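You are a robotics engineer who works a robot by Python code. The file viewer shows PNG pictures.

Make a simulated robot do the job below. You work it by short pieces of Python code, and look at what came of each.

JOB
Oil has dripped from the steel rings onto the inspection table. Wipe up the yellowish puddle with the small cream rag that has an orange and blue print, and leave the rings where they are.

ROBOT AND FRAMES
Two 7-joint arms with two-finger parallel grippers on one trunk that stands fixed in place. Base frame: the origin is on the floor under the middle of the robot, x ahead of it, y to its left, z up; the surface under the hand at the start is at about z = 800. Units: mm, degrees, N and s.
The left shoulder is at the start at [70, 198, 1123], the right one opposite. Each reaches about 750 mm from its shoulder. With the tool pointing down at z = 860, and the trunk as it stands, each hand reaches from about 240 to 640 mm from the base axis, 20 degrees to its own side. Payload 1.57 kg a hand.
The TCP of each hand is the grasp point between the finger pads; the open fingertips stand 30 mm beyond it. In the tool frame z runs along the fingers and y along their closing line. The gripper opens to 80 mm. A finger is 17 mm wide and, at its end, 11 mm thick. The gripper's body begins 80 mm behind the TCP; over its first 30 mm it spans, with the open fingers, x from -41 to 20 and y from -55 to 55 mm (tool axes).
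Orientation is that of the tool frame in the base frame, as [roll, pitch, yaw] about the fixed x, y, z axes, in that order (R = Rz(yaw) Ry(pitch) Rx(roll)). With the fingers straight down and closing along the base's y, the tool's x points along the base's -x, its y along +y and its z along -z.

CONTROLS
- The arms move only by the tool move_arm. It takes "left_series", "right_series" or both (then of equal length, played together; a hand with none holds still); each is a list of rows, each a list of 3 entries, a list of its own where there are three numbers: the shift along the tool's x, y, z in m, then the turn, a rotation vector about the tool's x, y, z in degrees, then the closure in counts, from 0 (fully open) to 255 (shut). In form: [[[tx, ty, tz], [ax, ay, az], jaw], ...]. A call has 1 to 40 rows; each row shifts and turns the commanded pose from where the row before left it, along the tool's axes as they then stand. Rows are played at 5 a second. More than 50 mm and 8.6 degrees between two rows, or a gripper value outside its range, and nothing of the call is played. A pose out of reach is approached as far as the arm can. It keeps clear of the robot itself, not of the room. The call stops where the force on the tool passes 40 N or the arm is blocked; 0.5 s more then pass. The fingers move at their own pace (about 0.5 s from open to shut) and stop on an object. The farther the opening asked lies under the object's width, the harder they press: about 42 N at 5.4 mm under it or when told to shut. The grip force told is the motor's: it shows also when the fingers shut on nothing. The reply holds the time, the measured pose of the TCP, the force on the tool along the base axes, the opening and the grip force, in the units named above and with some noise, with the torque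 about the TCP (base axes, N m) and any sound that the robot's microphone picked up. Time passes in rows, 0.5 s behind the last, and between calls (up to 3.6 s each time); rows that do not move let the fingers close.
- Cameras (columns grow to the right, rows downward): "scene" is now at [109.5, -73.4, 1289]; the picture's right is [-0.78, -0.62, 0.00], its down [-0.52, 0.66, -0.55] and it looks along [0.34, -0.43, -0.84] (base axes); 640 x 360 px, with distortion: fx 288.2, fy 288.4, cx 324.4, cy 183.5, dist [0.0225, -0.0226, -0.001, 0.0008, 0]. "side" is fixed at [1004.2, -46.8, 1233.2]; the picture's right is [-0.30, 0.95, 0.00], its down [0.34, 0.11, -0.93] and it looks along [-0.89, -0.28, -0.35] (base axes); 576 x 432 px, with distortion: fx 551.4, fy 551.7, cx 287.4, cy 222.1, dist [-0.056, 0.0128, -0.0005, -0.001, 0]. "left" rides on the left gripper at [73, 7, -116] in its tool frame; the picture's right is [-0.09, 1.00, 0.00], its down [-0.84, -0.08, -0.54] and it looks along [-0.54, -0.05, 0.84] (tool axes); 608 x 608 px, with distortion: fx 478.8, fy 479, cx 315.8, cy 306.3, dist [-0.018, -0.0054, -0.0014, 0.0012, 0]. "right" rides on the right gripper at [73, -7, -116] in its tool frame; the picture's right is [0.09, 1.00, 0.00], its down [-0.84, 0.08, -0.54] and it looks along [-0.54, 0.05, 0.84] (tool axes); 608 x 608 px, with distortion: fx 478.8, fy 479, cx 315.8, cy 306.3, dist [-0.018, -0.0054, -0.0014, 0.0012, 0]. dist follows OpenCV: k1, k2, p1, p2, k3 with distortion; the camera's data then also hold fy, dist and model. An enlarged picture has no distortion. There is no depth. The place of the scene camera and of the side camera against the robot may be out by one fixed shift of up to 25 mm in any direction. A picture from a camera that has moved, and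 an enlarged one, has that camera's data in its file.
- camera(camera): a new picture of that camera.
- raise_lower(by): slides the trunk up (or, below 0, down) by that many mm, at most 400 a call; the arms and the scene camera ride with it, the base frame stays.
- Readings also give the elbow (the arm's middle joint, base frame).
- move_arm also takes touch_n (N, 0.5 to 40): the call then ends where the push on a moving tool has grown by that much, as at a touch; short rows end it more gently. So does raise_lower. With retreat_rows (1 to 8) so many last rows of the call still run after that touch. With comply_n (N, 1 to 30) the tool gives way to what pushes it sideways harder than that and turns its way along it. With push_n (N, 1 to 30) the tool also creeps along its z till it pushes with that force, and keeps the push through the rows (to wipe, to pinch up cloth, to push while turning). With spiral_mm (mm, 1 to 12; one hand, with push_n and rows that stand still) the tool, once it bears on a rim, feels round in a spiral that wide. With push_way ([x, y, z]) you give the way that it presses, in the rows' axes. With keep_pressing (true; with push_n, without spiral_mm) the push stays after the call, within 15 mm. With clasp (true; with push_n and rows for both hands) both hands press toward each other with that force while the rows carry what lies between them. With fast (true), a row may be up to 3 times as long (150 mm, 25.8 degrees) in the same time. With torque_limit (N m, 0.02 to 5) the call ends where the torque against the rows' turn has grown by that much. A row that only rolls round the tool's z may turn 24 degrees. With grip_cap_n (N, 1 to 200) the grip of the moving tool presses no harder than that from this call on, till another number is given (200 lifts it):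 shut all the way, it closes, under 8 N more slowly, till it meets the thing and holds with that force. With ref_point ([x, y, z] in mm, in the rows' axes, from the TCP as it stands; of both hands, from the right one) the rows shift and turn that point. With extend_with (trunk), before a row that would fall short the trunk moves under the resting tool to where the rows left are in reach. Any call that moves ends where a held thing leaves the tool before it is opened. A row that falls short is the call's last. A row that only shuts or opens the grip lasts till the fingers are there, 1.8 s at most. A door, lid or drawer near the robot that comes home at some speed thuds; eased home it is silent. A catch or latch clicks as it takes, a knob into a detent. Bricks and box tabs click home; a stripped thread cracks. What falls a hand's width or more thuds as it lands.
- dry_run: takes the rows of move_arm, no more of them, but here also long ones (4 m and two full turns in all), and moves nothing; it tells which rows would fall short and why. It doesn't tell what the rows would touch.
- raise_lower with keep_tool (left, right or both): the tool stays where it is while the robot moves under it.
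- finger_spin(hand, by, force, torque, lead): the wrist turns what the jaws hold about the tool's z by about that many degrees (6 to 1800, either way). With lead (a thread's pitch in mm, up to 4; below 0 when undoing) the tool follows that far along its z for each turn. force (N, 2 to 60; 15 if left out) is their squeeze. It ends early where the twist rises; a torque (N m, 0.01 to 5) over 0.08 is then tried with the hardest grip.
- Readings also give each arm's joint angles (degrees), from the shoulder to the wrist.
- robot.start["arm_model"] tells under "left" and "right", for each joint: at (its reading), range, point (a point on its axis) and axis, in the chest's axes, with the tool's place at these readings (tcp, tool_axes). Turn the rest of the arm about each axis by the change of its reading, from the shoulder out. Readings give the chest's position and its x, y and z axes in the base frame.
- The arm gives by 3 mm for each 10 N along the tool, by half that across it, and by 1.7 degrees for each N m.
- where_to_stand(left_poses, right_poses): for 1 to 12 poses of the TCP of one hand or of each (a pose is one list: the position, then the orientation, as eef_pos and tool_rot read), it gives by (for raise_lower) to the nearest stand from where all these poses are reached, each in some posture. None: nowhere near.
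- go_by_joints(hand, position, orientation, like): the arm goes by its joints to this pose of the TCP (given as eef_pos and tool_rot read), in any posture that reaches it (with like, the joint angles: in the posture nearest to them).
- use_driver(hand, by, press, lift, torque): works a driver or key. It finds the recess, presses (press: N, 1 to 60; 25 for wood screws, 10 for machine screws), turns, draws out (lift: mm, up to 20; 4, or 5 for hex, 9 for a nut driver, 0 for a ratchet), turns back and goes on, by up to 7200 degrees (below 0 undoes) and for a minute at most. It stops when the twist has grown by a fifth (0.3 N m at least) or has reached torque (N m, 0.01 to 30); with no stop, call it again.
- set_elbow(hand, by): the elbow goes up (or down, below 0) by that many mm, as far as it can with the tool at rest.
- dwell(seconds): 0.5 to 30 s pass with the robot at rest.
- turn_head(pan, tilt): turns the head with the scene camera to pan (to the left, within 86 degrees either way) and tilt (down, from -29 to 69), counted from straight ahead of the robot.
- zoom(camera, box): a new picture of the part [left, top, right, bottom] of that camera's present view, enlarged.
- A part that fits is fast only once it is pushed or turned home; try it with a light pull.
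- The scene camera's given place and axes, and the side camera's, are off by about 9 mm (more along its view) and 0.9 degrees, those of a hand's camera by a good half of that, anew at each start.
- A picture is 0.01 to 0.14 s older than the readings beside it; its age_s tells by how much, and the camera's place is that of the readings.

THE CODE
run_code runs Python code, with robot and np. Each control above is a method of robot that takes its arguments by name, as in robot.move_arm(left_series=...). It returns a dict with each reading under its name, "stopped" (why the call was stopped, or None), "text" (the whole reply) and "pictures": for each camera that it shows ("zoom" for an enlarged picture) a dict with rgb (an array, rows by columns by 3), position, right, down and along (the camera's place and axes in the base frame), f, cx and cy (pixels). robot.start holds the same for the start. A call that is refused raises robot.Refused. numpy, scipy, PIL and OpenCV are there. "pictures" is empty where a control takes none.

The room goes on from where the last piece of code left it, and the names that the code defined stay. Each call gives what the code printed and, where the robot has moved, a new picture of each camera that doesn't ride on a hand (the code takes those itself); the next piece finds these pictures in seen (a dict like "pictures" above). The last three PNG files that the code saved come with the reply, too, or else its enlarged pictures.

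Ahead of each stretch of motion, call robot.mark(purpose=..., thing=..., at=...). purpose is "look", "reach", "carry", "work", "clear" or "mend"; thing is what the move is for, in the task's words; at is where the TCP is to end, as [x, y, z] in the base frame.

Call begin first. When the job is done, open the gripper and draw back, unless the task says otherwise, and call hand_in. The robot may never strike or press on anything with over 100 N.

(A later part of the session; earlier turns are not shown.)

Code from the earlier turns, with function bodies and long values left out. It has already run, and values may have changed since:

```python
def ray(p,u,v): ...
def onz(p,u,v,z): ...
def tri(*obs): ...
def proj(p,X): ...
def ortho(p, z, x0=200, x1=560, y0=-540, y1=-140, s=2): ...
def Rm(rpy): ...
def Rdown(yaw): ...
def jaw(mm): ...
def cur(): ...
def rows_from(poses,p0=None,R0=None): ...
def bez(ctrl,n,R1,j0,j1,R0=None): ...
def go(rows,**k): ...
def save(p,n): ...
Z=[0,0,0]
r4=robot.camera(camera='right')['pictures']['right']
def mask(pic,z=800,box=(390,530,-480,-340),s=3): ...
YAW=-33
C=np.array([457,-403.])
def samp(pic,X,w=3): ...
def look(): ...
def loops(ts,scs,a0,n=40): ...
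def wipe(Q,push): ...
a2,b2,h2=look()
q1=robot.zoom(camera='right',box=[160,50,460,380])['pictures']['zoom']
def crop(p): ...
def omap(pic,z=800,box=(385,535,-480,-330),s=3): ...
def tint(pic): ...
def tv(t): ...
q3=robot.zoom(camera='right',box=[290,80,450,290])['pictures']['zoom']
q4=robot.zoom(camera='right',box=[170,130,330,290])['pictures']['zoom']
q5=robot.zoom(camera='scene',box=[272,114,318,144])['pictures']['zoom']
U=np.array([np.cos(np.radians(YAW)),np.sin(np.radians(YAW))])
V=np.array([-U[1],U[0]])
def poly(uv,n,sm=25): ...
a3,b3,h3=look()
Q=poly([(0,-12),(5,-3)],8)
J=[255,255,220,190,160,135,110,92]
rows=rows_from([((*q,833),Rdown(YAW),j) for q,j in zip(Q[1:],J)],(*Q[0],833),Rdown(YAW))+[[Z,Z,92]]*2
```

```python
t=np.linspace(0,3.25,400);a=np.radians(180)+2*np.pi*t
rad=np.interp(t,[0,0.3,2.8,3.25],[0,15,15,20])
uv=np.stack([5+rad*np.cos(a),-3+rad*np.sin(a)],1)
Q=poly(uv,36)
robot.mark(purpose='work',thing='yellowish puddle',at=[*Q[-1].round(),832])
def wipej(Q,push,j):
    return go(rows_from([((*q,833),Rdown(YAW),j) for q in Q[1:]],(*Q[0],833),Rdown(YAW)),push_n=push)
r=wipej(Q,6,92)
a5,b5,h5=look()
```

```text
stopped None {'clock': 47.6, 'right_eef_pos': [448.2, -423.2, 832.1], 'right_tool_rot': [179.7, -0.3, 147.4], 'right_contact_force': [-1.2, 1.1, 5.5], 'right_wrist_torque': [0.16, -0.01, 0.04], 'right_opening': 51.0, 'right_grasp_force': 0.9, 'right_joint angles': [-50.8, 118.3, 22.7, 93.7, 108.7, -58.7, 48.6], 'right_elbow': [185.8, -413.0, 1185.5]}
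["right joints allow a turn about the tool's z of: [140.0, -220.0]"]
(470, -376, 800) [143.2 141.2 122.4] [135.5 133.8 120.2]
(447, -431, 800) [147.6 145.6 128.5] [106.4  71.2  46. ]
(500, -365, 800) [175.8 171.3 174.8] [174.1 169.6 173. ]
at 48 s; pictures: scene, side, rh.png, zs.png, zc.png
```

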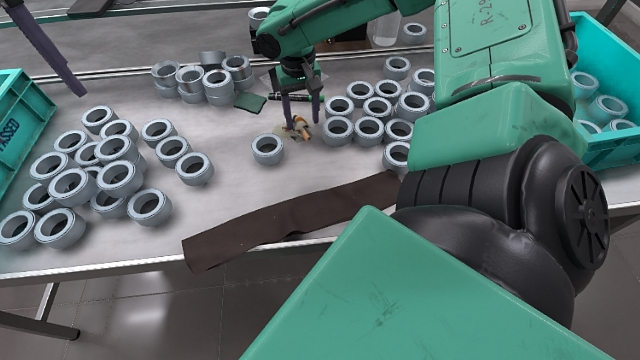

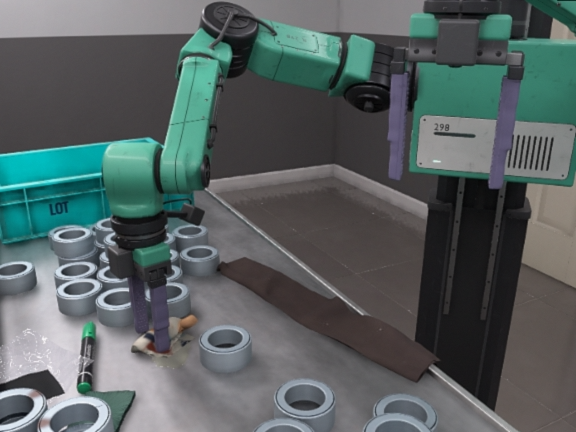

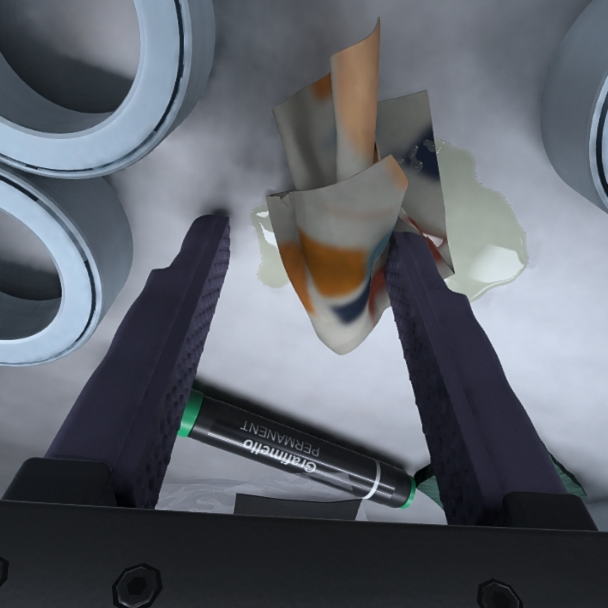

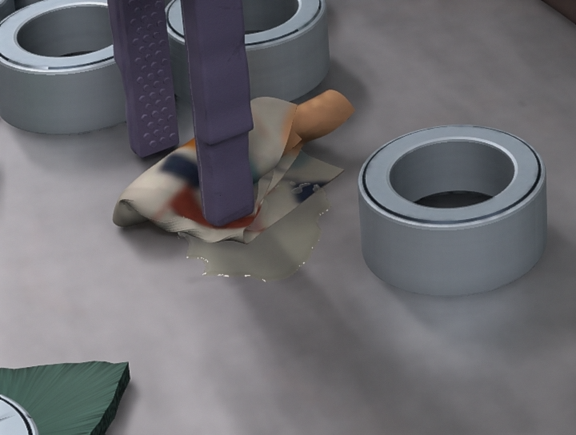

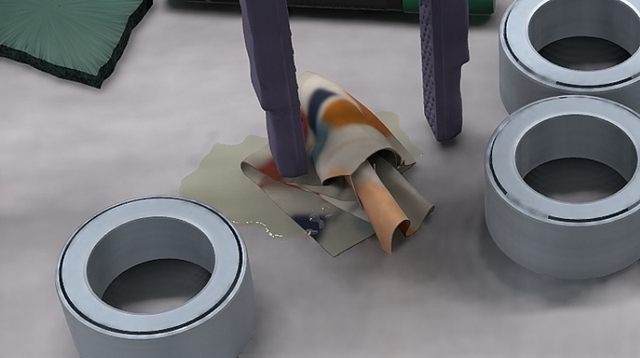

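```python
q1=robot.zoom(camera='right',box=[190,10,550,370])['pictures']['zoom'];save(q1,'q1')
q2=robot.zoom(camera='side',box=[120,305,210,372])['pictures']['zoom'];save(q2,'q2')
top=np.hstack([ortho(p,800,385,535,-480,-330,3) for p in (a3,a5,h5)])
bot=np.hstack([tv(tint(p)) for p in (a3,a5,h5)])
save(np.vstack([top,bot]),'cmp')
```

```text
at 48 s; pictures: q1.png, q2.png, cmp.png
```

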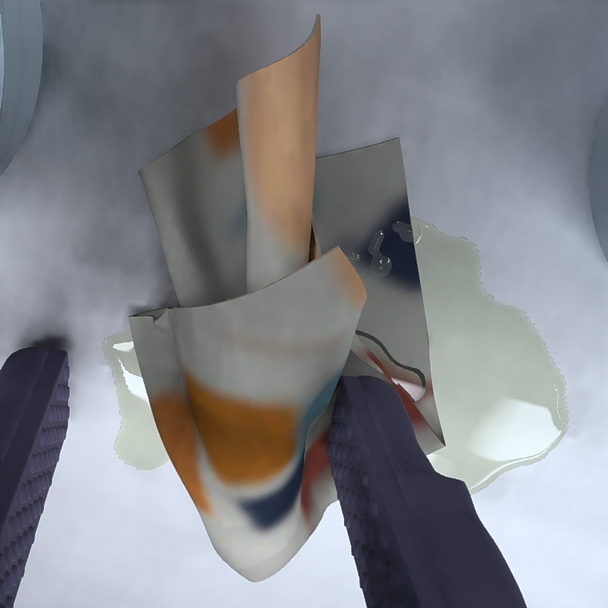

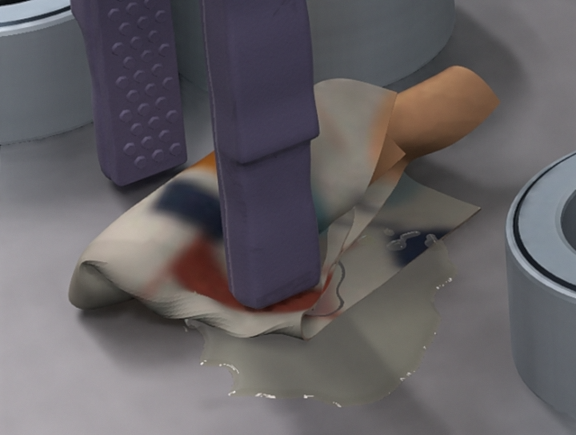

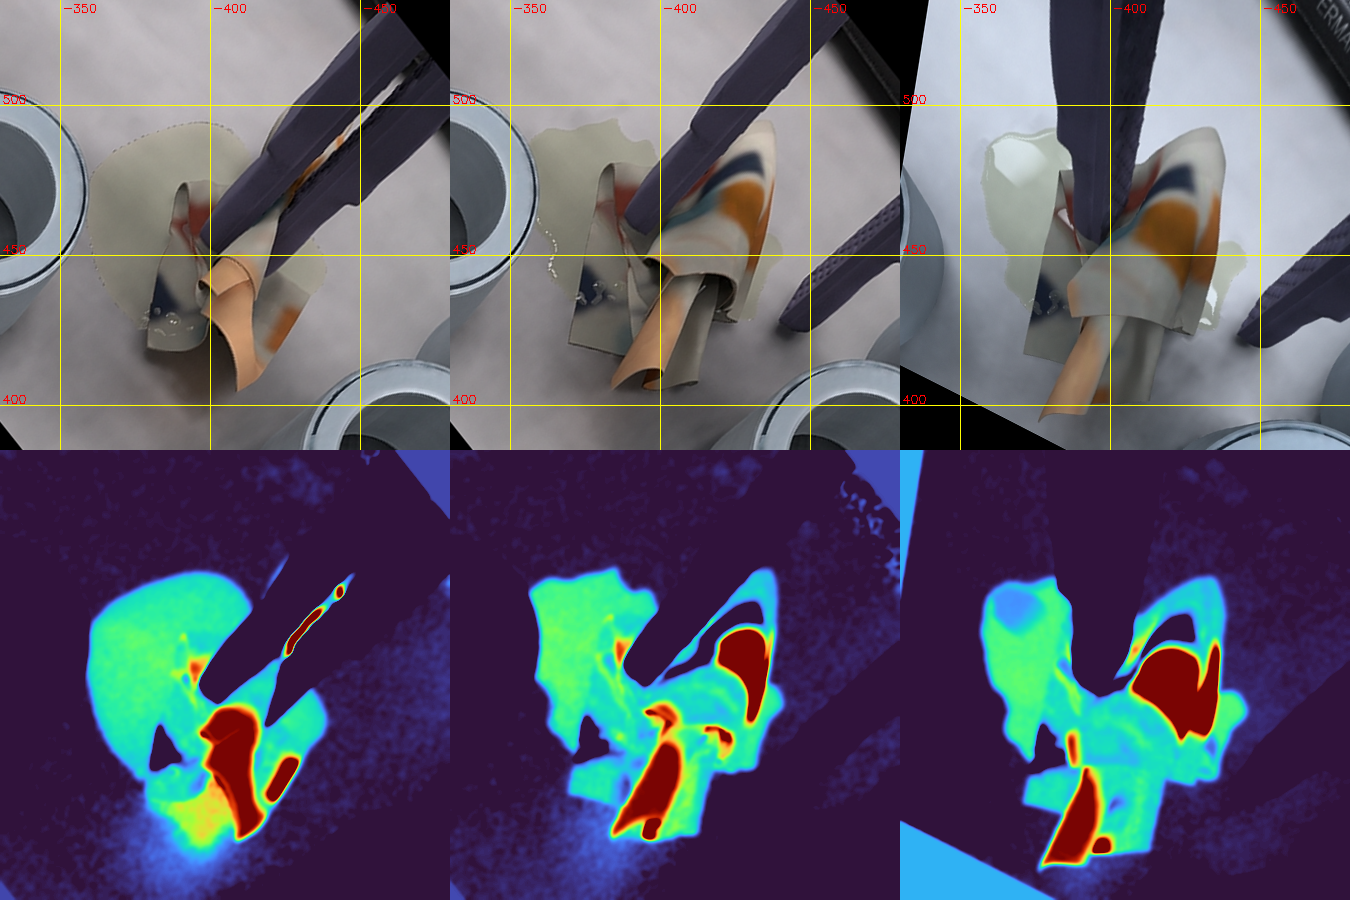

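```python
p,R=cur()
U3=np.r_[U,0];V3=np.r_[V,0];K=np.array([0,0,1.])
tgt=p+8*U3+8*V3
robot.mark(purpose='work',thing='small cream rag',at=tgt.round().tolist())
W=[(p+4*K,Rdown(YAW),92),(p+14*K,Rdown(YAW),92),(p+26*K+1*U3+1*V3,Rdown(YAW),92),(p+33*K+4*U3+4*V3,Rdown(YAW),130),(p+35*K+7*U3+7*V3,Rdown(YAW),200),(tgt+33*K,Rdown(YAW),255)]
r=go(rows_from(W))
a6,b6,h6=look()
```

```text
stopped None {'clock': 49.3, 'right_eef_pos': [458.6, -422.8, 862.8], 'right_tool_rot': [-179.8, 0.4, 147.0], 'right_contact_force': [1.4, -0.4, 0.0], 'right_wrist_torque': [-0.01, 0.01, 0.02], 'right_opening': 0.0, 'right_grasp_force': 31.7, 'right_joint angles': [-47.0, 119.5, 23.6, 93.3, 109.6, -63.0, 49.5], 'right_elbow': [182.8, -410.8, 1194.8]}
["right joints allow a turn about the tool's z of: [140.0, -220.0]"]
(470, -376, 800) [143.2 141.2 122.4] [135.7 133.9 120.1]
(447, -431, 800) [147.6 145.6 128.5] [145.9 137.1 125.1]
(500, -365, 800) [175.8 171.3 174.8] [173.9 169.2 173. ]
at 49 s; pictures: scene, side, rh.png, zs.png, zc.png
```

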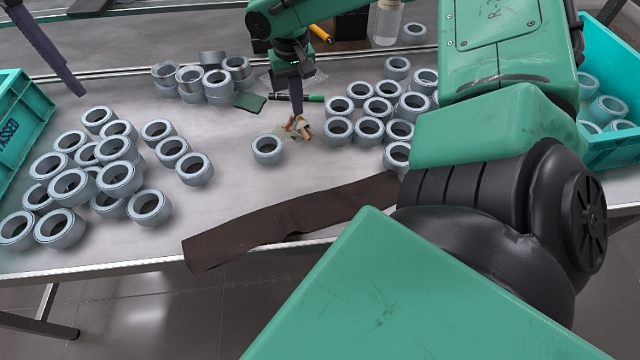

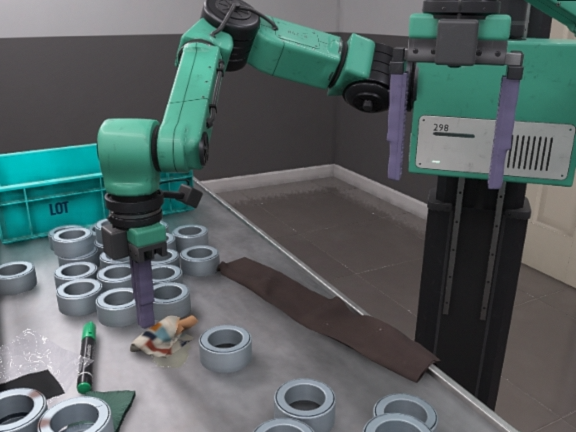

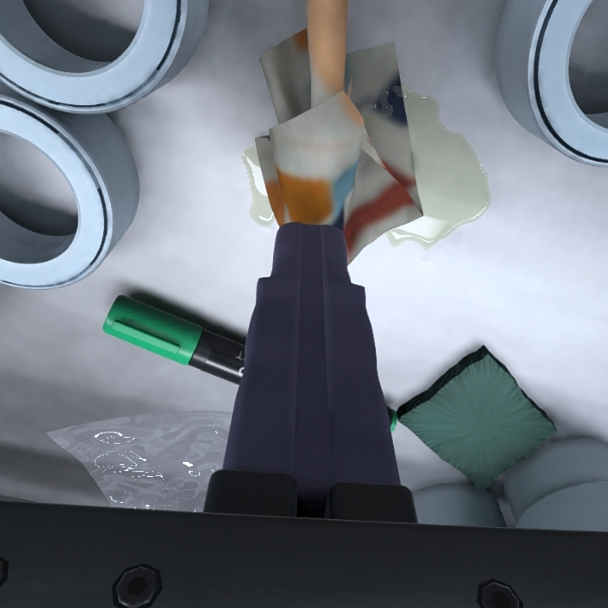

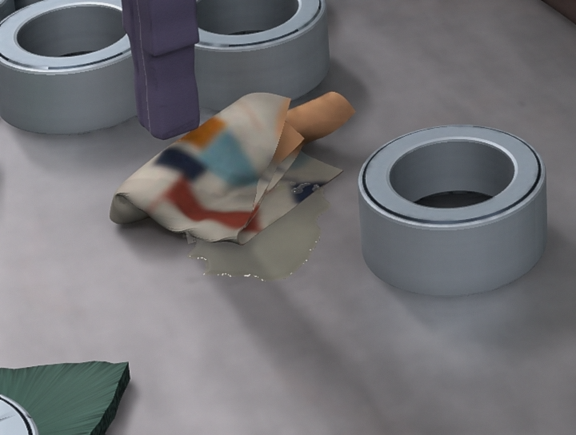

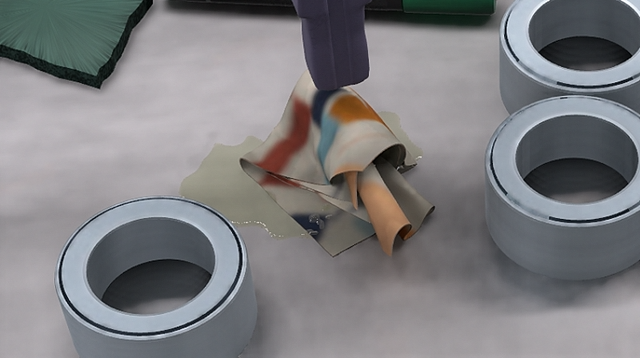

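```python
def touv(p): d=np.array(p[:2])-C;return np.array([d@U,d@V])
def path(pts,n,j,z=833):
    # pts: (u,v,yaw)
    pts=np.array(pts,float)
    from scipy.interpolate import PchipInterpolator,CubicSpline
    s=np.r_[0,np.cumsum(np.sqrt(np.linalg.norm(np.diff(pts[:,:2],axis=0),axis=1)+0.01))]
    S=np.linspace(0,s[-1],1500);uv=CubicSpline(s,pts[:,:2],bc_type='natural')(S);yw=PchipInterpolator(s,pts[:,2])(S)
    L=np.r_[0,np.cumsum(np.sqrt((np.diff(uv,axis=0)**2).sum(1)+(np.diff(yw)*1.0)**2))]
    l=np.linspace(0,L[-1],n+1)
    u,v,y=[np.interp(l,L,w) for w in (uv[:,0],uv[:,1],yw)]
    W=[((*(C+a*U+b*V),z),Rdown(c),j) for a,b,c in zip(u,v,y)]
    P=np.array([w[0][:2] for w in W])
    print('len',L[-1].round(),'ring dist',[np.linalg.norm(P-np.array(k),axis=1).min().round() for k in ((451,-312),(363,-445),(401,-503))])
    return rows_from(W[1:],W[0][0],W[0][1]),W[-1][0]
p,R=cur()
robot.mark(purpose='work',thing='yellowish puddle',at=[467,-388,832])
W=[(p-U3*min(4,k)-K*4*k,Rdown(YAW),255) for k in range(1,10)]
r=go(rows_from(W),touch_n=3)
a7,b7,h7=look()
u0,v0=touv(r['right_eef_pos'])
if r['right_eef_pos'][2]<842:
    rows,e=path([(u0,v0,-33),(14,-28,-33),(4,-33,-33),(-4,-18,-33),(14,-8,-25),(0,2,0),(-16,8,30),(0,18,57)],28,255)
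    r=go(rows,push_n=4)
a8,b8,h8=look()
```

```text
stopped stopped in row 9 (right hand): the force on the tool changed by as much as was asked; the commanded pose now lies on the row's line, as far along as the tool got {'clock': 51.6, 'right_eef_pos': [456.7, -420.4, 835.3], 'right_tool_rot': [-179.8, -0.2, 146.9], 'right_contact_force': [-0.7, 0.6, 1.4], 'right_wrist_torque': [-0.01, 0.0, 0.01], 'right_opening': 0.0, 'right_grasp_force': 31.7, 'right_joint angles': [-51.9, 120.1, 24.0, 92.5, 109.5, -59.0, 49.5], 'right_elbow': [191.8, -409.6, 1189.1]}
["right joints allow a turn about the tool's z of: [140.0, -220.0]", "stopped in row 9 (right hand): the force on the tool changed by as much as was asked; the commanded pose now lies on the row's line, as far along as the tool got"]
(470, -376, 800) [143.2 141.2 122.4] [134.8 132.7 118.8]
(447, -431, 800) [147.6 145.6 128.5] [99.4 57.  21. ]
(500, -365, 800) [175.8 171.3 174.8] [173.  168.5 172.3]
len 168.0 ring dist [np.float64(74.0), np.float64(79.0), np.float64(81.0)]
stopped None {'clock': 57.7, 'right_eef_pos': [467.3, -387.7, 833.6], 'right_tool_rot': [179.7, -0.3, -123.7], 'right_contact_force': [-1.7, 1.2, 4.3], 'right_wrist_torque': [0.02, 0.07, 0.03], 'right_opening': 0.0, 'right_grasp_force': 31.3, 'right_joint angles': [-57.2, 120.1, 32.1, 95.3, 105.0, -61.1, -33.1], 'right_elbow': [194.9, -404.8, 1177.4]}
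["right joints allow a turn about the tool's z of: [220.0, -140.0]"]
(470, -376, 800) [143.2 141.2 122.4] [56.4 54.1 56.8]
(447, -431, 800) [147.6 145.6 128.5] [173.8 128.   95. ]
(500, -365, 800) [175.8 171.3 174.8] [175.9 171.2 174.7]
at 58 s; pictures: scene, side, rh.png, zs.png, zc.png
```

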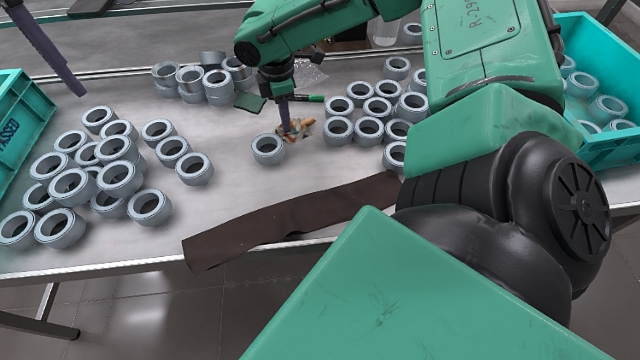

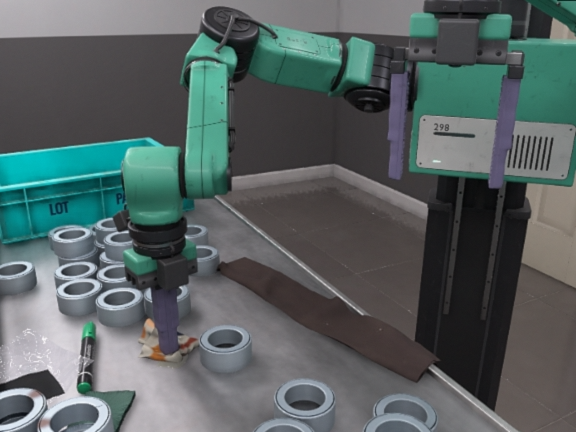

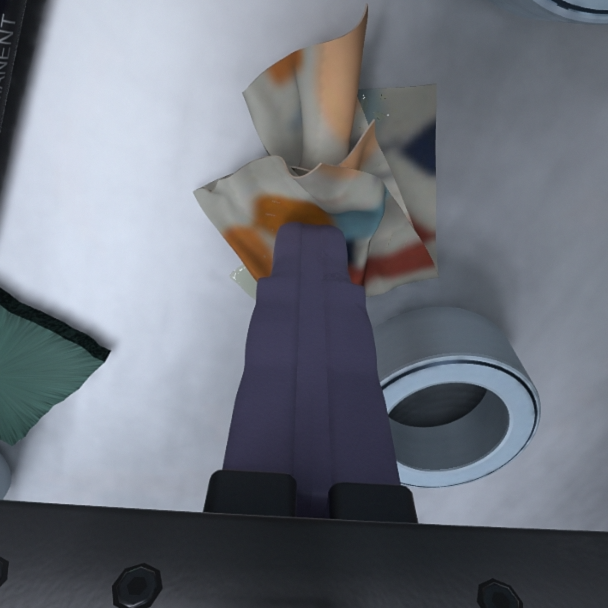

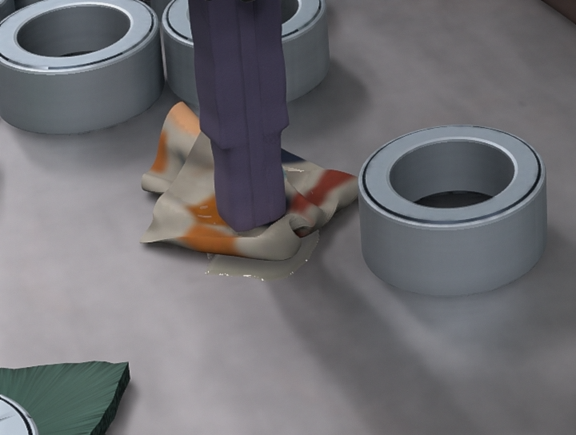

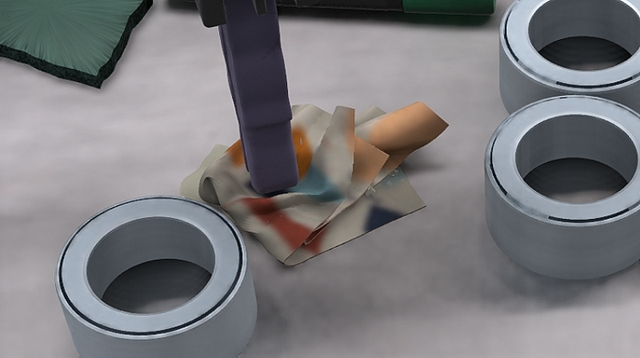

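```python
rows,e=path([(0,18,57),(16,26,57),(14,42,57),(2,50,60),(-7,38,66),(-14,24,70),(0,24,66),(12,36,57),(6,50,57)],28,255)
robot.mark(purpose='work',thing='yellowish puddle',at=list(np.round(e)))
r=go(rows,push_n=4)
a9,b9,h9=look()
```

```text
len 135.0 ring dist [np.float64(59.0), np.float64(118.0), np.float64(133.0)]
stopped None {'clock': 64.1, 'right_eef_pos': [489.2, -364.9, 833.0], 'right_tool_rot': [179.6, -0.2, -123.1], 'right_contact_force': [-1.2, -1.4, 2.9], 'right_wrist_torque': [-0.05, 0.04, -0.01], 'right_opening': 0.0, 'right_grasp_force': 31.7, 'right_joint angles': [-61.7, 126.9, 35.4, 90.2, 109.0, -60.4, -33.0], 'right_elbow': [224.9, -387.9, 1180.1]}
["right joints allow a turn about the tool's z of: [210.0, -140.0]"]
(470, -376, 800) [143.2 141.2 122.4] [108.6 118.2 117.3]
(447, -431, 800) [147.6 145.6 128.5] [172.5 167.3 170.7]
(500, -365, 800) [175.8 171.3 174.8] [54.8 50.  65.1]
at 64 s; pictures: scene, side, rh.png, zs.png, zc.png
```

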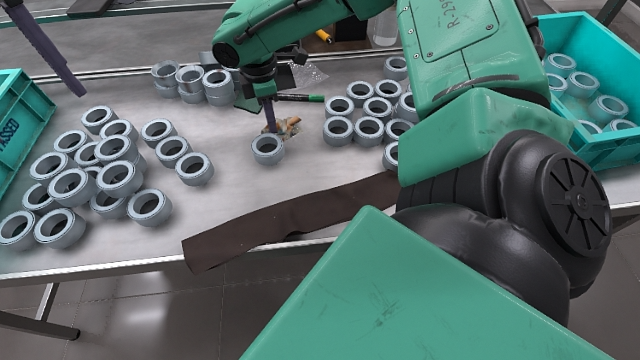

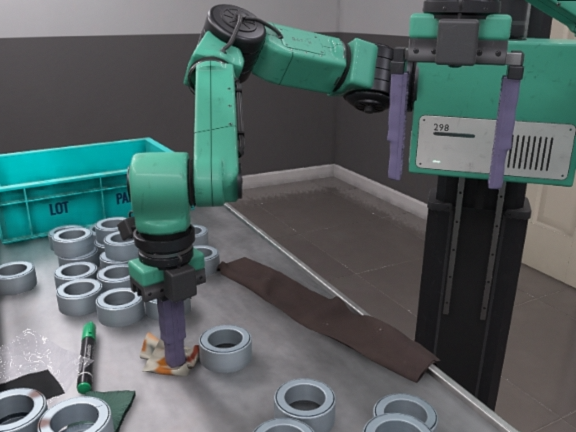

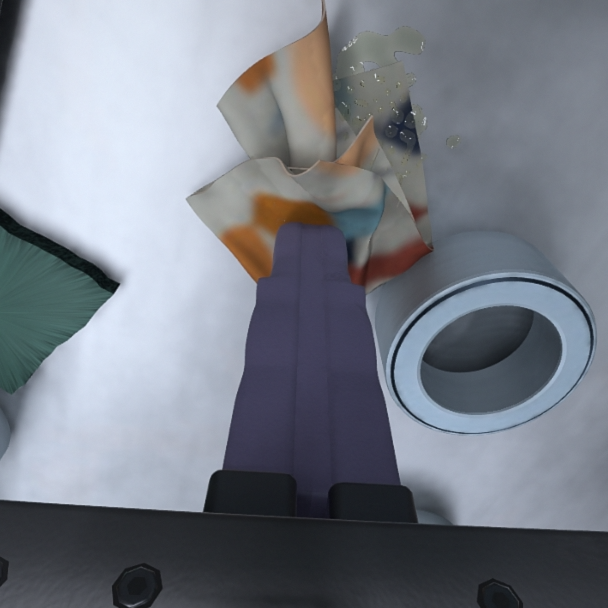

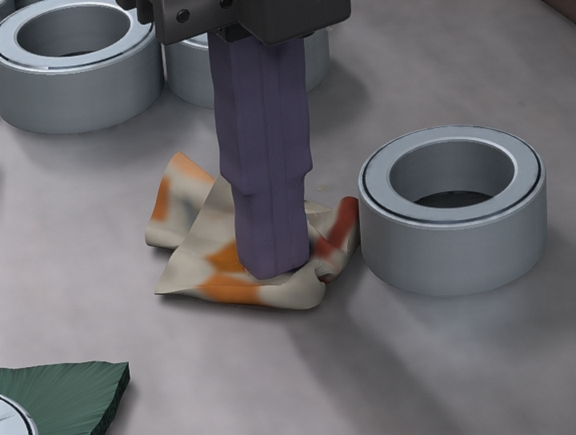

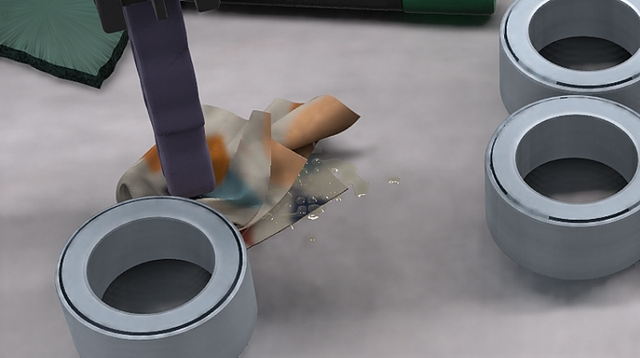

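```python
for uv in ((393,182),(361,187),(312,239),(340,167),(313,163),(305,207),(313,217)):
    X=onz(a9,*uv,800)+[0,-3.5,0];print(uv,X,touv(X))
for uv in ((408,40),(453,142),(345,45),(420,120),(400,135),(343,108),(404,172)):
    X=onz(h9,*uv,800);print(uv,X,touv(X))
save(np.hstack([ortho(p,800,385,535,-480,-330,3) for p in (a5,a9,h9)]),'cmp')
```

```text
(393, 182) [ 428.  -415.6  800. ] [-17.4 -26.3]
(361, 187) [ 435.9 -406.   800. ] [-16. -14.]
(312, 239) [ 433.1 -374.6  800. ] [-35.5  10.8]
(340, 167) [ 449.1 -408.9  800. ] [-3.4 -9.2]
(313, 163) [ 458.7 -404.   800. ] [1.9 0.1]
(305, 207) [ 445.9 -385.   800. ] [-19.1   9. ]
(313, 217) [ 440.1 -383.1  800. ] [-25.    7.5]
(408, 40) [ 437.1 -408.8  800. ] [-13.6 -15.7]
(453, 142) [ 435.2 -376.8  800. ] [-32.6  10.1]
(345, 45) [ 452.9 -415.7  800. ] [  3.5 -12.9]
(420, 120) [ 441.8 -387.5  800. ] [-21.2   4.7]
(400, 135) [ 448.7 -386.3  800. ] [-16.    9.5]
(343, 108) [ 460.6 -401.3  800. ] [2.1 3.4]
(404, 172) [ 452.  -375.2  800. ] [-19.4  20.6]
at 64 s; pictures: cmp.png
```

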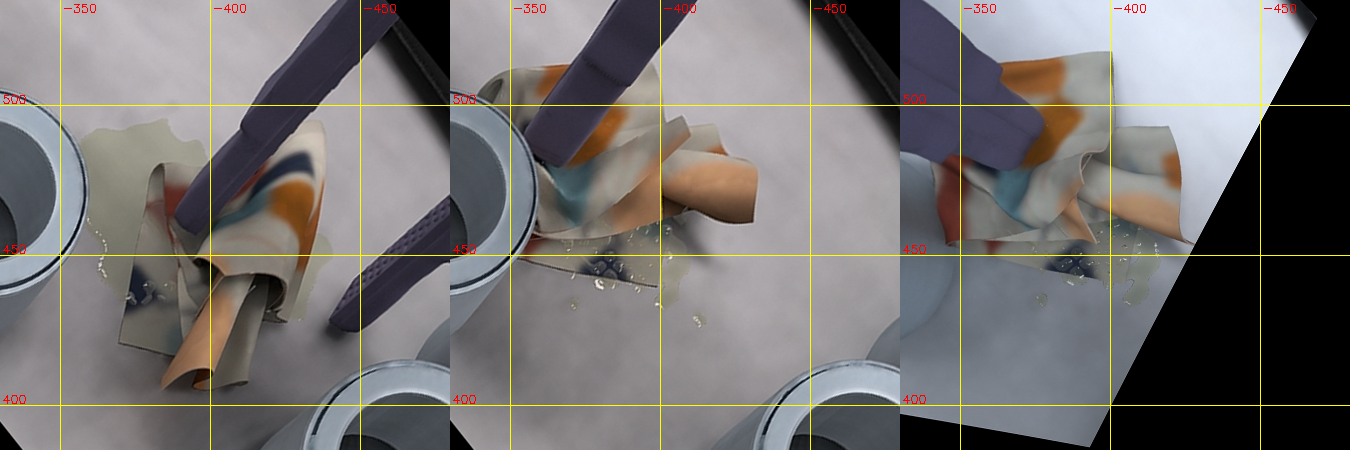

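```python
rows,e=path([(6,50,57),(-4,30,50),(-26,14,30),(-32,5,22),(-12,4,8),(5,0,-8),(2,-16,-22),(-16,-23,-33),(-24,-9,-33),(-42,-2,-33),(-75,-5,-33)],40,255)
robot.mark(purpose='work',thing='yellowish puddle',at=list(np.round(e)))
r=go(rows,push_n=4)
a10,b10,h10=look()
```

```text
len 236.0 ring dist [np.float64(65.0), np.float64(75.0), np.float64(93.0)]
stopped None {'clock': 72.6, 'right_eef_pos': [392.6, -366.7, 834.2], 'right_tool_rot': [-179.8, 0.1, 146.9], 'right_contact_force': [0.0, -0.3, 4.0], 'right_wrist_torque': [0.01, -0.07, 0.0], 'right_opening': 0.0, 'right_grasp_force': 31.4, 'right_joint angles': [-29.3, 109.6, 5.8, 119.1, 93.6, -60.5, 67.4], 'right_elbow': [135.3, -436.4, 1185.5]}
["right joints allow a turn about the tool's z of: [100.0, -240.0]"]
(470, -376, 800) [143.2 141.2 122.4] [162.5 157.4 148.1]
(447, -431, 800) [147.6 145.6 128.5] [38.  35.3 47. ]
(500, -365, 800) [175.8 171.3 174.8] [175.1 170.7 174. ]
at 73 s; pictures: scene, side, rh.png, zs.png, zc.png
```

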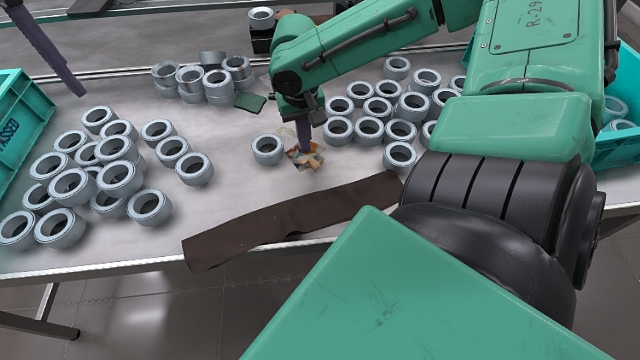

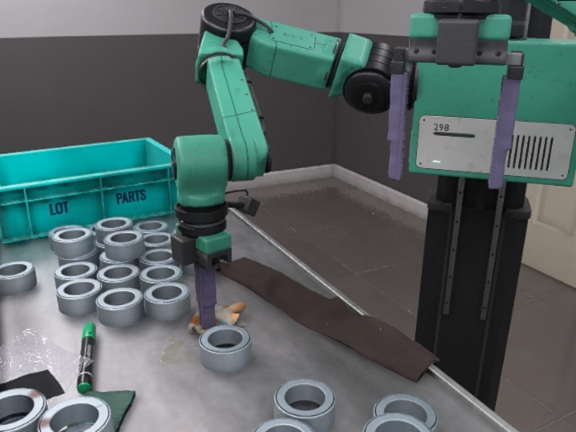

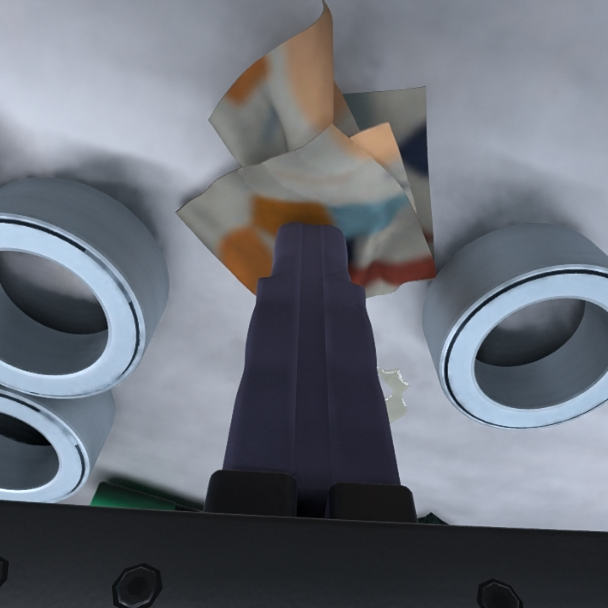

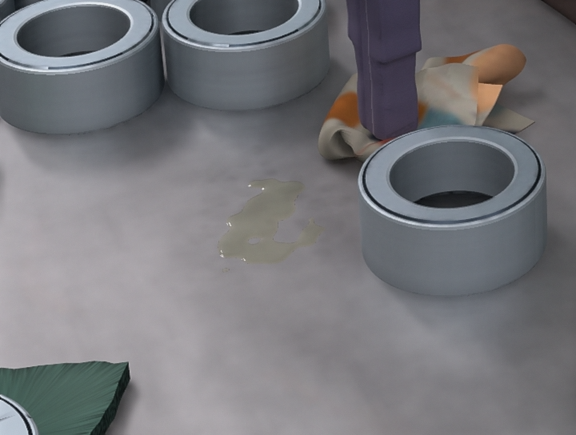

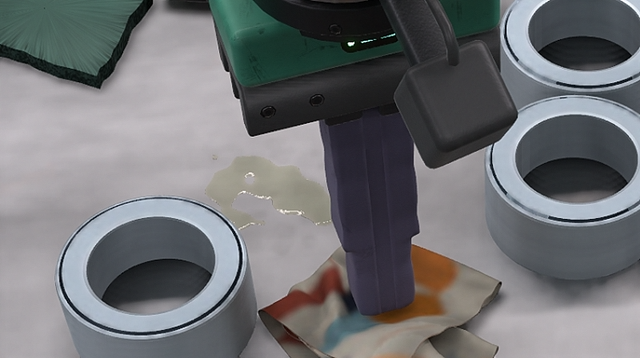

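```python
for uv in ((206,192),(240,157),(292,168),(328,187),(328,222),(245,227),(214,157),(268,190)):
    X=onz(a10,*uv,800)+[0,-3.5,0];print(uv,X,touv(X))
for uv in ((248,183),(300,184),(320,226),(280,261),(221,255)):
    X=onz(b10,*uv,800)+[19,6,0];print(uv,X,touv(X))
rows,e=path([(-75,-5,-33),(-40,-5,-33),(-12,-3,-15),(2,12,15),(5,32,45),(-5,38,57),(-14,24,57),(-10,2,45),(0,-2,40),(6,16,45),(2,34,55),(-10,26,57),(-6,8,50)],40,255)
robot.mark(purpose='work',thing='yellowish puddle',at=list(np.round(e)))
r=go(rows,push_n=4)
rows,e=path([(-6,8,50),(3,10,50),(5,28,55),(-6,34,57),(-10,18,55),(-2,0,40),(10,-20,15),(22,-36,-10)],26,255)
robot.mark(purpose='work',thing='yellowish puddle',at=list(np.round(e)))
r=go(rows,push_n=4)
a11,b11,h11=look()
```

```text
(206, 192) [ 480.5 -367.2  800. ] [ 0.2 42.8]
(240, 157) [ 482.8 -388.7  800. ] [13.9 26. ]
(292, 168) [ 463.1 -396.9  800. ] [1.8 8.4]
(328, 187) [ 445.7 -398.1  800. ] [-12.2  -2.1]
(328, 222) [ 433.8 -384.7  800. ] [-29.4   2.7]
(245, 227) [ 456.6 -363.4  800. ] [-21.9  33. ]
(214, 157) [ 490.7 -382.4  800. ] [17.1 35.6]
(268, 190) [ 462.6 -382.7  800. ] [-6.4 20.1]
(248, 183) [ 438.6 -404.   800. ] [-14.9 -10.9]
(300, 184) [ 433. -384.  800.] [-30.5   2.9]
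(320, 226) [ 456.6 -363.1  800. ] [-22.1  33.3]
(280, 261) [ 481.4 -366.8  800. ] [ 0.8 43.7]
(221, 255) [ 484.7 -389.6  800. ] [16.  26.3]
len 295.0 ring dist [np.float64(60.0), np.float64(82.0), np.float64(112.0)]
stopped None {'clock': 81.0, 'right_eef_pos': [455.4, -391.8, 834.7], 'right_tool_rot': [180.0, -0.3, -130.2], 'right_contact_force': [0.4, 0.2, 3.9], 'right_wrist_torque': [0.04, -0.01, 0.02], 'right_opening': 0.0, 'right_grasp_force': 31.3, 'right_joint angles': [-55.1, 117.5, 30.5, 97.6, 103.1, -61.5, -26.2], 'right_elbow': [184.8, -416.5, 1173.9]}
["right joints allow a turn about the tool's z of: [210.0, -140.0]"]
len 152.0 ring dist [np.float64(62.0), np.float64(92.0), np.float64(80.0)]
stopped None {'clock': 86.6, 'right_eef_pos': [455.1, -442.8, 834.5], 'right_tool_rot': [-180.0, -0.3, 169.7], 'right_contact_force': [-0.8, 0.5, 4.3], 'right_wrist_torque': [0.06, 0.0, 0.01], 'right_opening': 0.0, 'right_grasp_force': 31.2, 'right_joint angles': [-54.7, 118.0, 26.8, 87.9, 109.4, -60.9, 22.2], 'right_elbow': [189.6, -414.2, 1176.2]}
["right joints allow a turn about the tool's z of: [170.0, -190.0]"]
(470, -376, 800) [143.2 141.2 122.4] [152.9 148.6 151.5]
(447, -431, 800) [147.6 145.6 128.5] [ 82.1 107.  114.5]
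(500, -365, 800) [175.8 171.3 174.8] [168.8 164.4 167.7]
at 87 s; pictures: scene, side, rh.png, zs.png, zc.png
```

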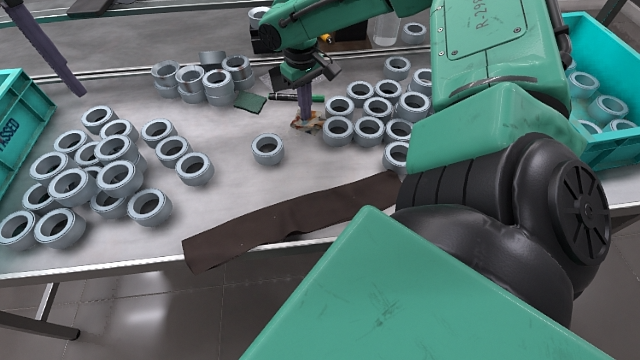

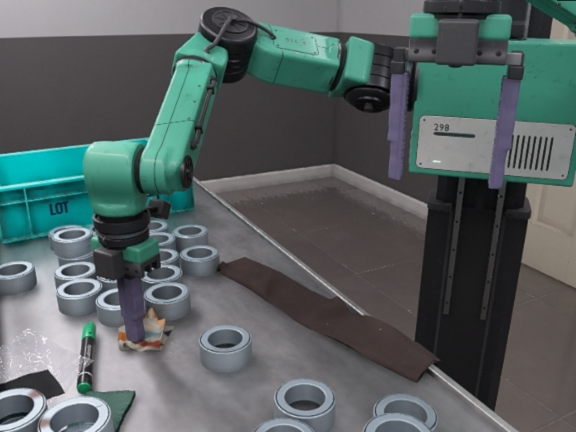

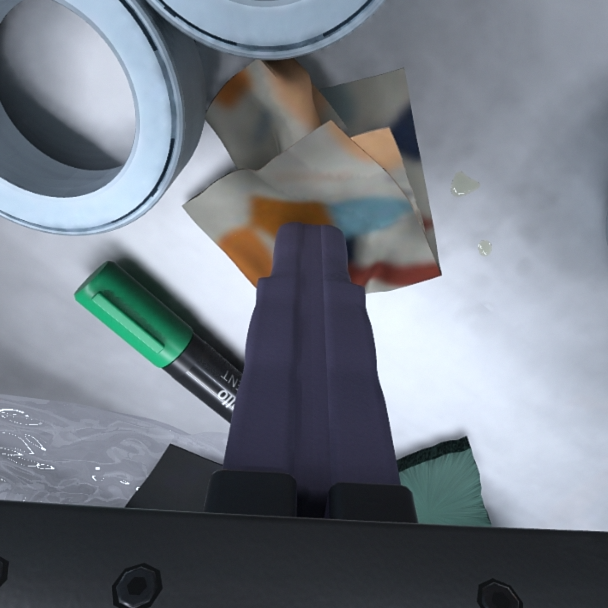

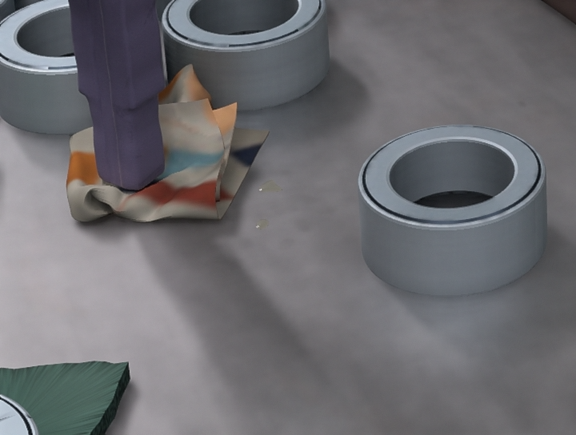

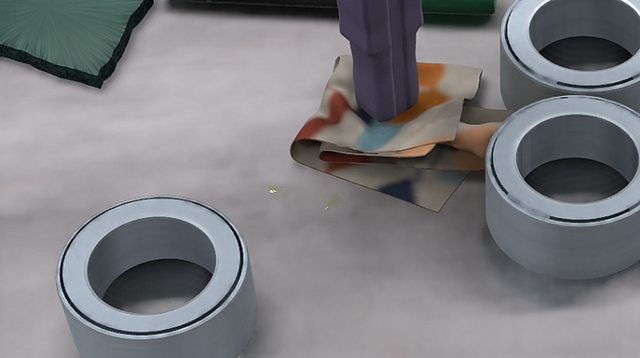

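```python
rows,e=path([(22,-36,-10),(10,-6,-5),(0,20,15),(-14,16,15),(-24,-4,5),(-12,-6,5),(2,14,10),(-6,22,15),(-18,4,0),(-30,-4,-22),(-48,-5,-33),(-80,-6,-33)],40,255)
robot.mark(purpose='work',thing='yellowish puddle',at=list(np.round(e)))
r=go(rows,push_n=4)
a12,b12,h12=look()
```

```text
len 270.0 ring dist [np.float64(70.0), np.float64(81.0), np.float64(80.0)]
stopped None {'clock': 95.1, 'right_eef_pos': [387.5, -363.8, 834.9], 'right_tool_rot': [-179.7, 0.1, 146.9], 'right_contact_force': [1.6, -0.2, 3.9], 'right_wrist_torque': [-0.02, -0.07, 0.0], 'right_opening': 0.0, 'right_grasp_force': 31.7, 'right_joint angles': [-28.4, 104.7, 6.9, 120.5, 89.8, -64.6, 68.2], 'right_elbow': [126.6, -438.2, 1168.0]}
["right joints allow a turn about the tool's z of: [100.0, -240.0]"]
(470, -376, 800) [143.2 141.2 122.4] [168.8 163.6 167. ]
(447, -431, 800) [147.6 145.6 128.5] [37.9 34.7 45.9]
(500, -365, 800) [175.8 171.3 174.8] [174.9 170.4 174.1]
at 95 s; pictures: scene, side, rh.png, zs.png, zc.png
```

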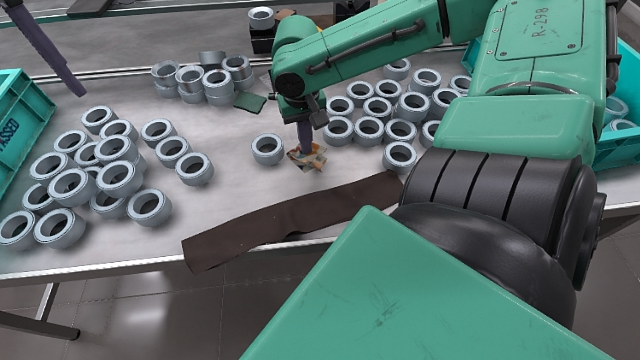

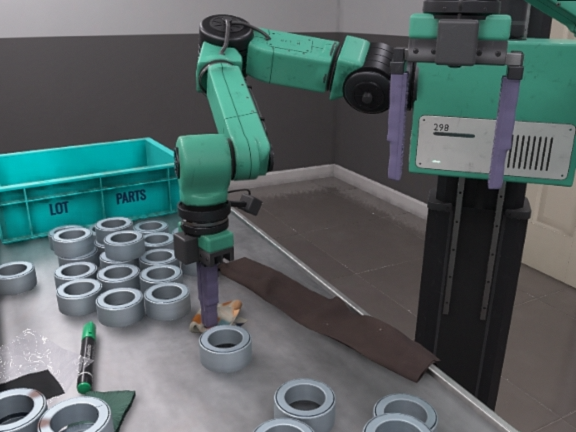

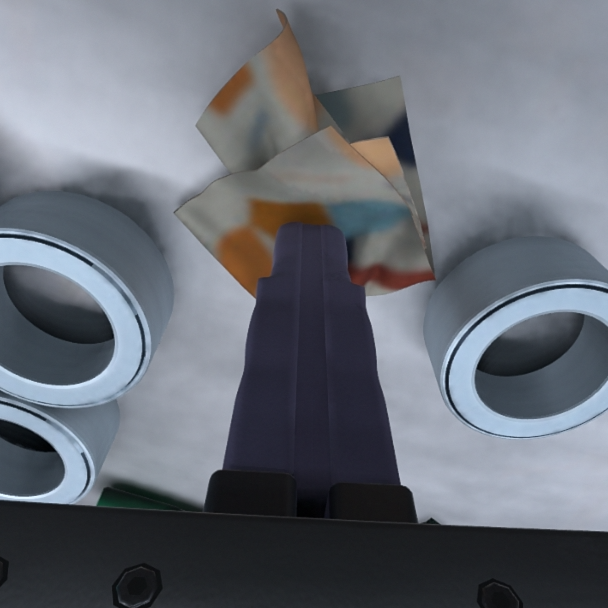

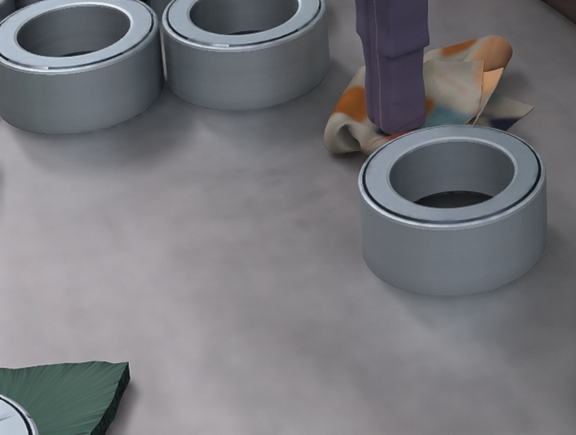

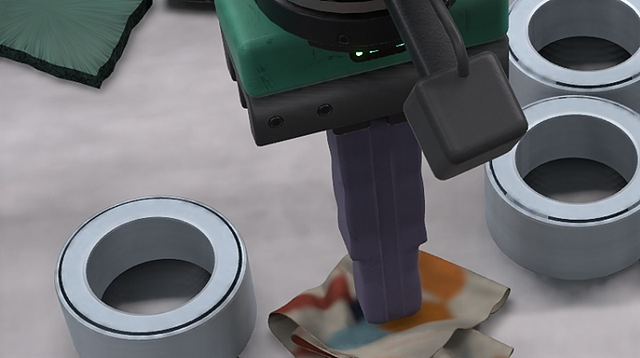

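```python
p,R=cur()
pts={'peach corner':((279,9),815),'peach end':((196,126),803),'orange end':((174,211),806),'bottom corner':((399,76),801),'fold end':((435,280),805)}
orig={'peach corner':(288,-272),'peach end':(323,-305),'orange end':(357,-304),'bottom corner':(295,-228),'fold end':(346,-206)}
rel={k:(onz(h12,*uv,z)-p)[:2]+3*U for k,(uv,z) in pts.items()}
a=np.array([rel[k] for k in pts]);b=np.array([orig[k] for k in pts],float)
H=(a-a.mean(0)).T@(b-b.mean(0));th=np.arctan2(H[0,1]-H[1,0],H[0,0]+H[1,1])
R2=lambda t:np.array([[np.cos(t),-np.sin(t)],[np.sin(t),np.cos(t)]])
print('turn',np.degrees(th),'tcp home',b.mean(0)-R2(th)@a.mean(0))
print({k:R2(th)@v for k,v in rel.items()})
sz=robot.zoom(camera='scene',box=[220,110,380,240])['pictures']['zoom']
save(ortho(sz,800,240,500,-460,-160,3),'o1')
print([onz(r4,*uv,801) for uv in ((222,95),(380,222),(500,300))])
```

```text
turn 42.35559272718801 tcp home [ 352.  -249.8]
{'peach corner': array([-64.3, -26.1]), 'peach end': array([-28.9, -44.3]), 'orange end': array([ -2. , -47.4]), 'bottom corner': array([-56.5,   9.3]), 'fold end': array([ 0.9, 42.7])}
[array([ 305.2, -292.5,  801. ]), array([ 346.4, -231.4,  801. ]), array([ 377.6, -173.6,  801. ])]
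at 95 s; pictures: o1.png
```

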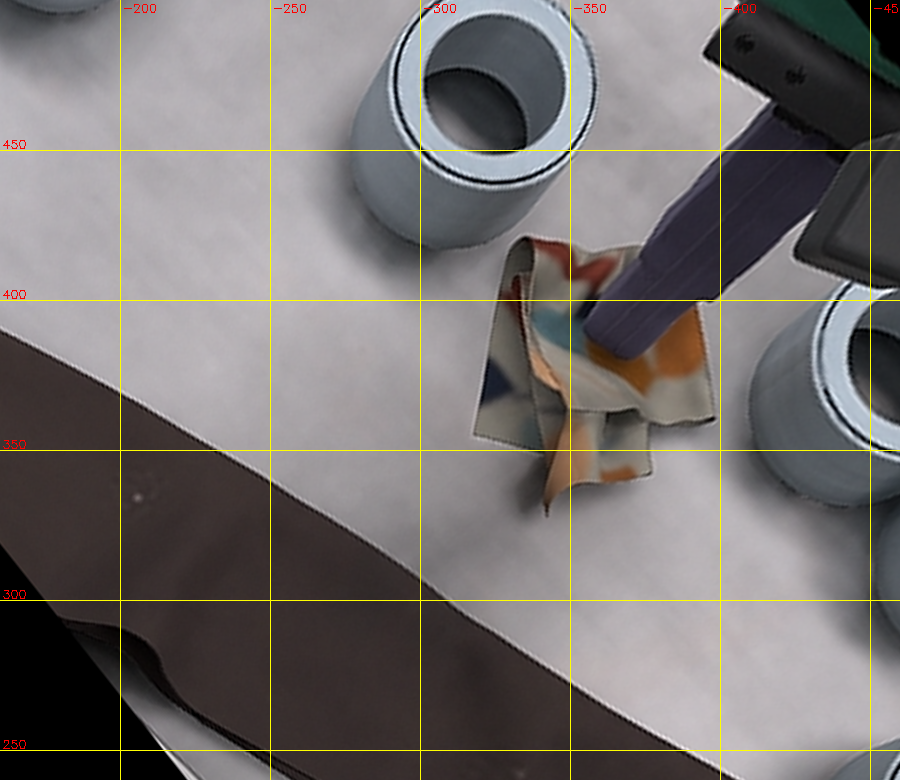

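```python
p,R=cur()
g=p-7*U3
robot.mark(purpose='reach',thing='small cream rag',at=g.round().tolist())
W=[(p+4*K,Rdown(YAW),255),(p+14*K,Rdown(YAW),255),(p+21*K-2*U3,Rdown(YAW),215),(p+23*K-5*U3,Rdown(YAW),150),(g+22*K,Rdown(YAW),122),(g+18*K,Rdown(YAW),122)]
r=go(rows_from(W))
h13=robot.camera(camera='right')['pictures']['right'];save(h13,'rh')
save(robot.zoom(camera='scene',box=[255,115,355,185])['pictures']['zoom'],'zc')
```

```text
stopped None {'clock': 96.6, 'right_eef_pos': [382.6, -360.3, 850.5], 'right_tool_rot': [-180.0, -0.4, 146.9], 'right_contact_force': [0.2, -1.0, -0.1], 'right_wrist_torque': [-0.01, 0.0, 0.01], 'right_opening': 42.1, 'right_grasp_force': 0.0, 'right_joint angles': [-18.6, 101.1, 1.7, 123.1, 89.8, -69.9, 68.2], 'right_elbow': [111.9, -442.6, 1160.6]}
["right joints allow a turn about the tool's z of: [100.0, -240.0]"]
at 97 s; pictures: scene, side, rh.png, zc.png
```

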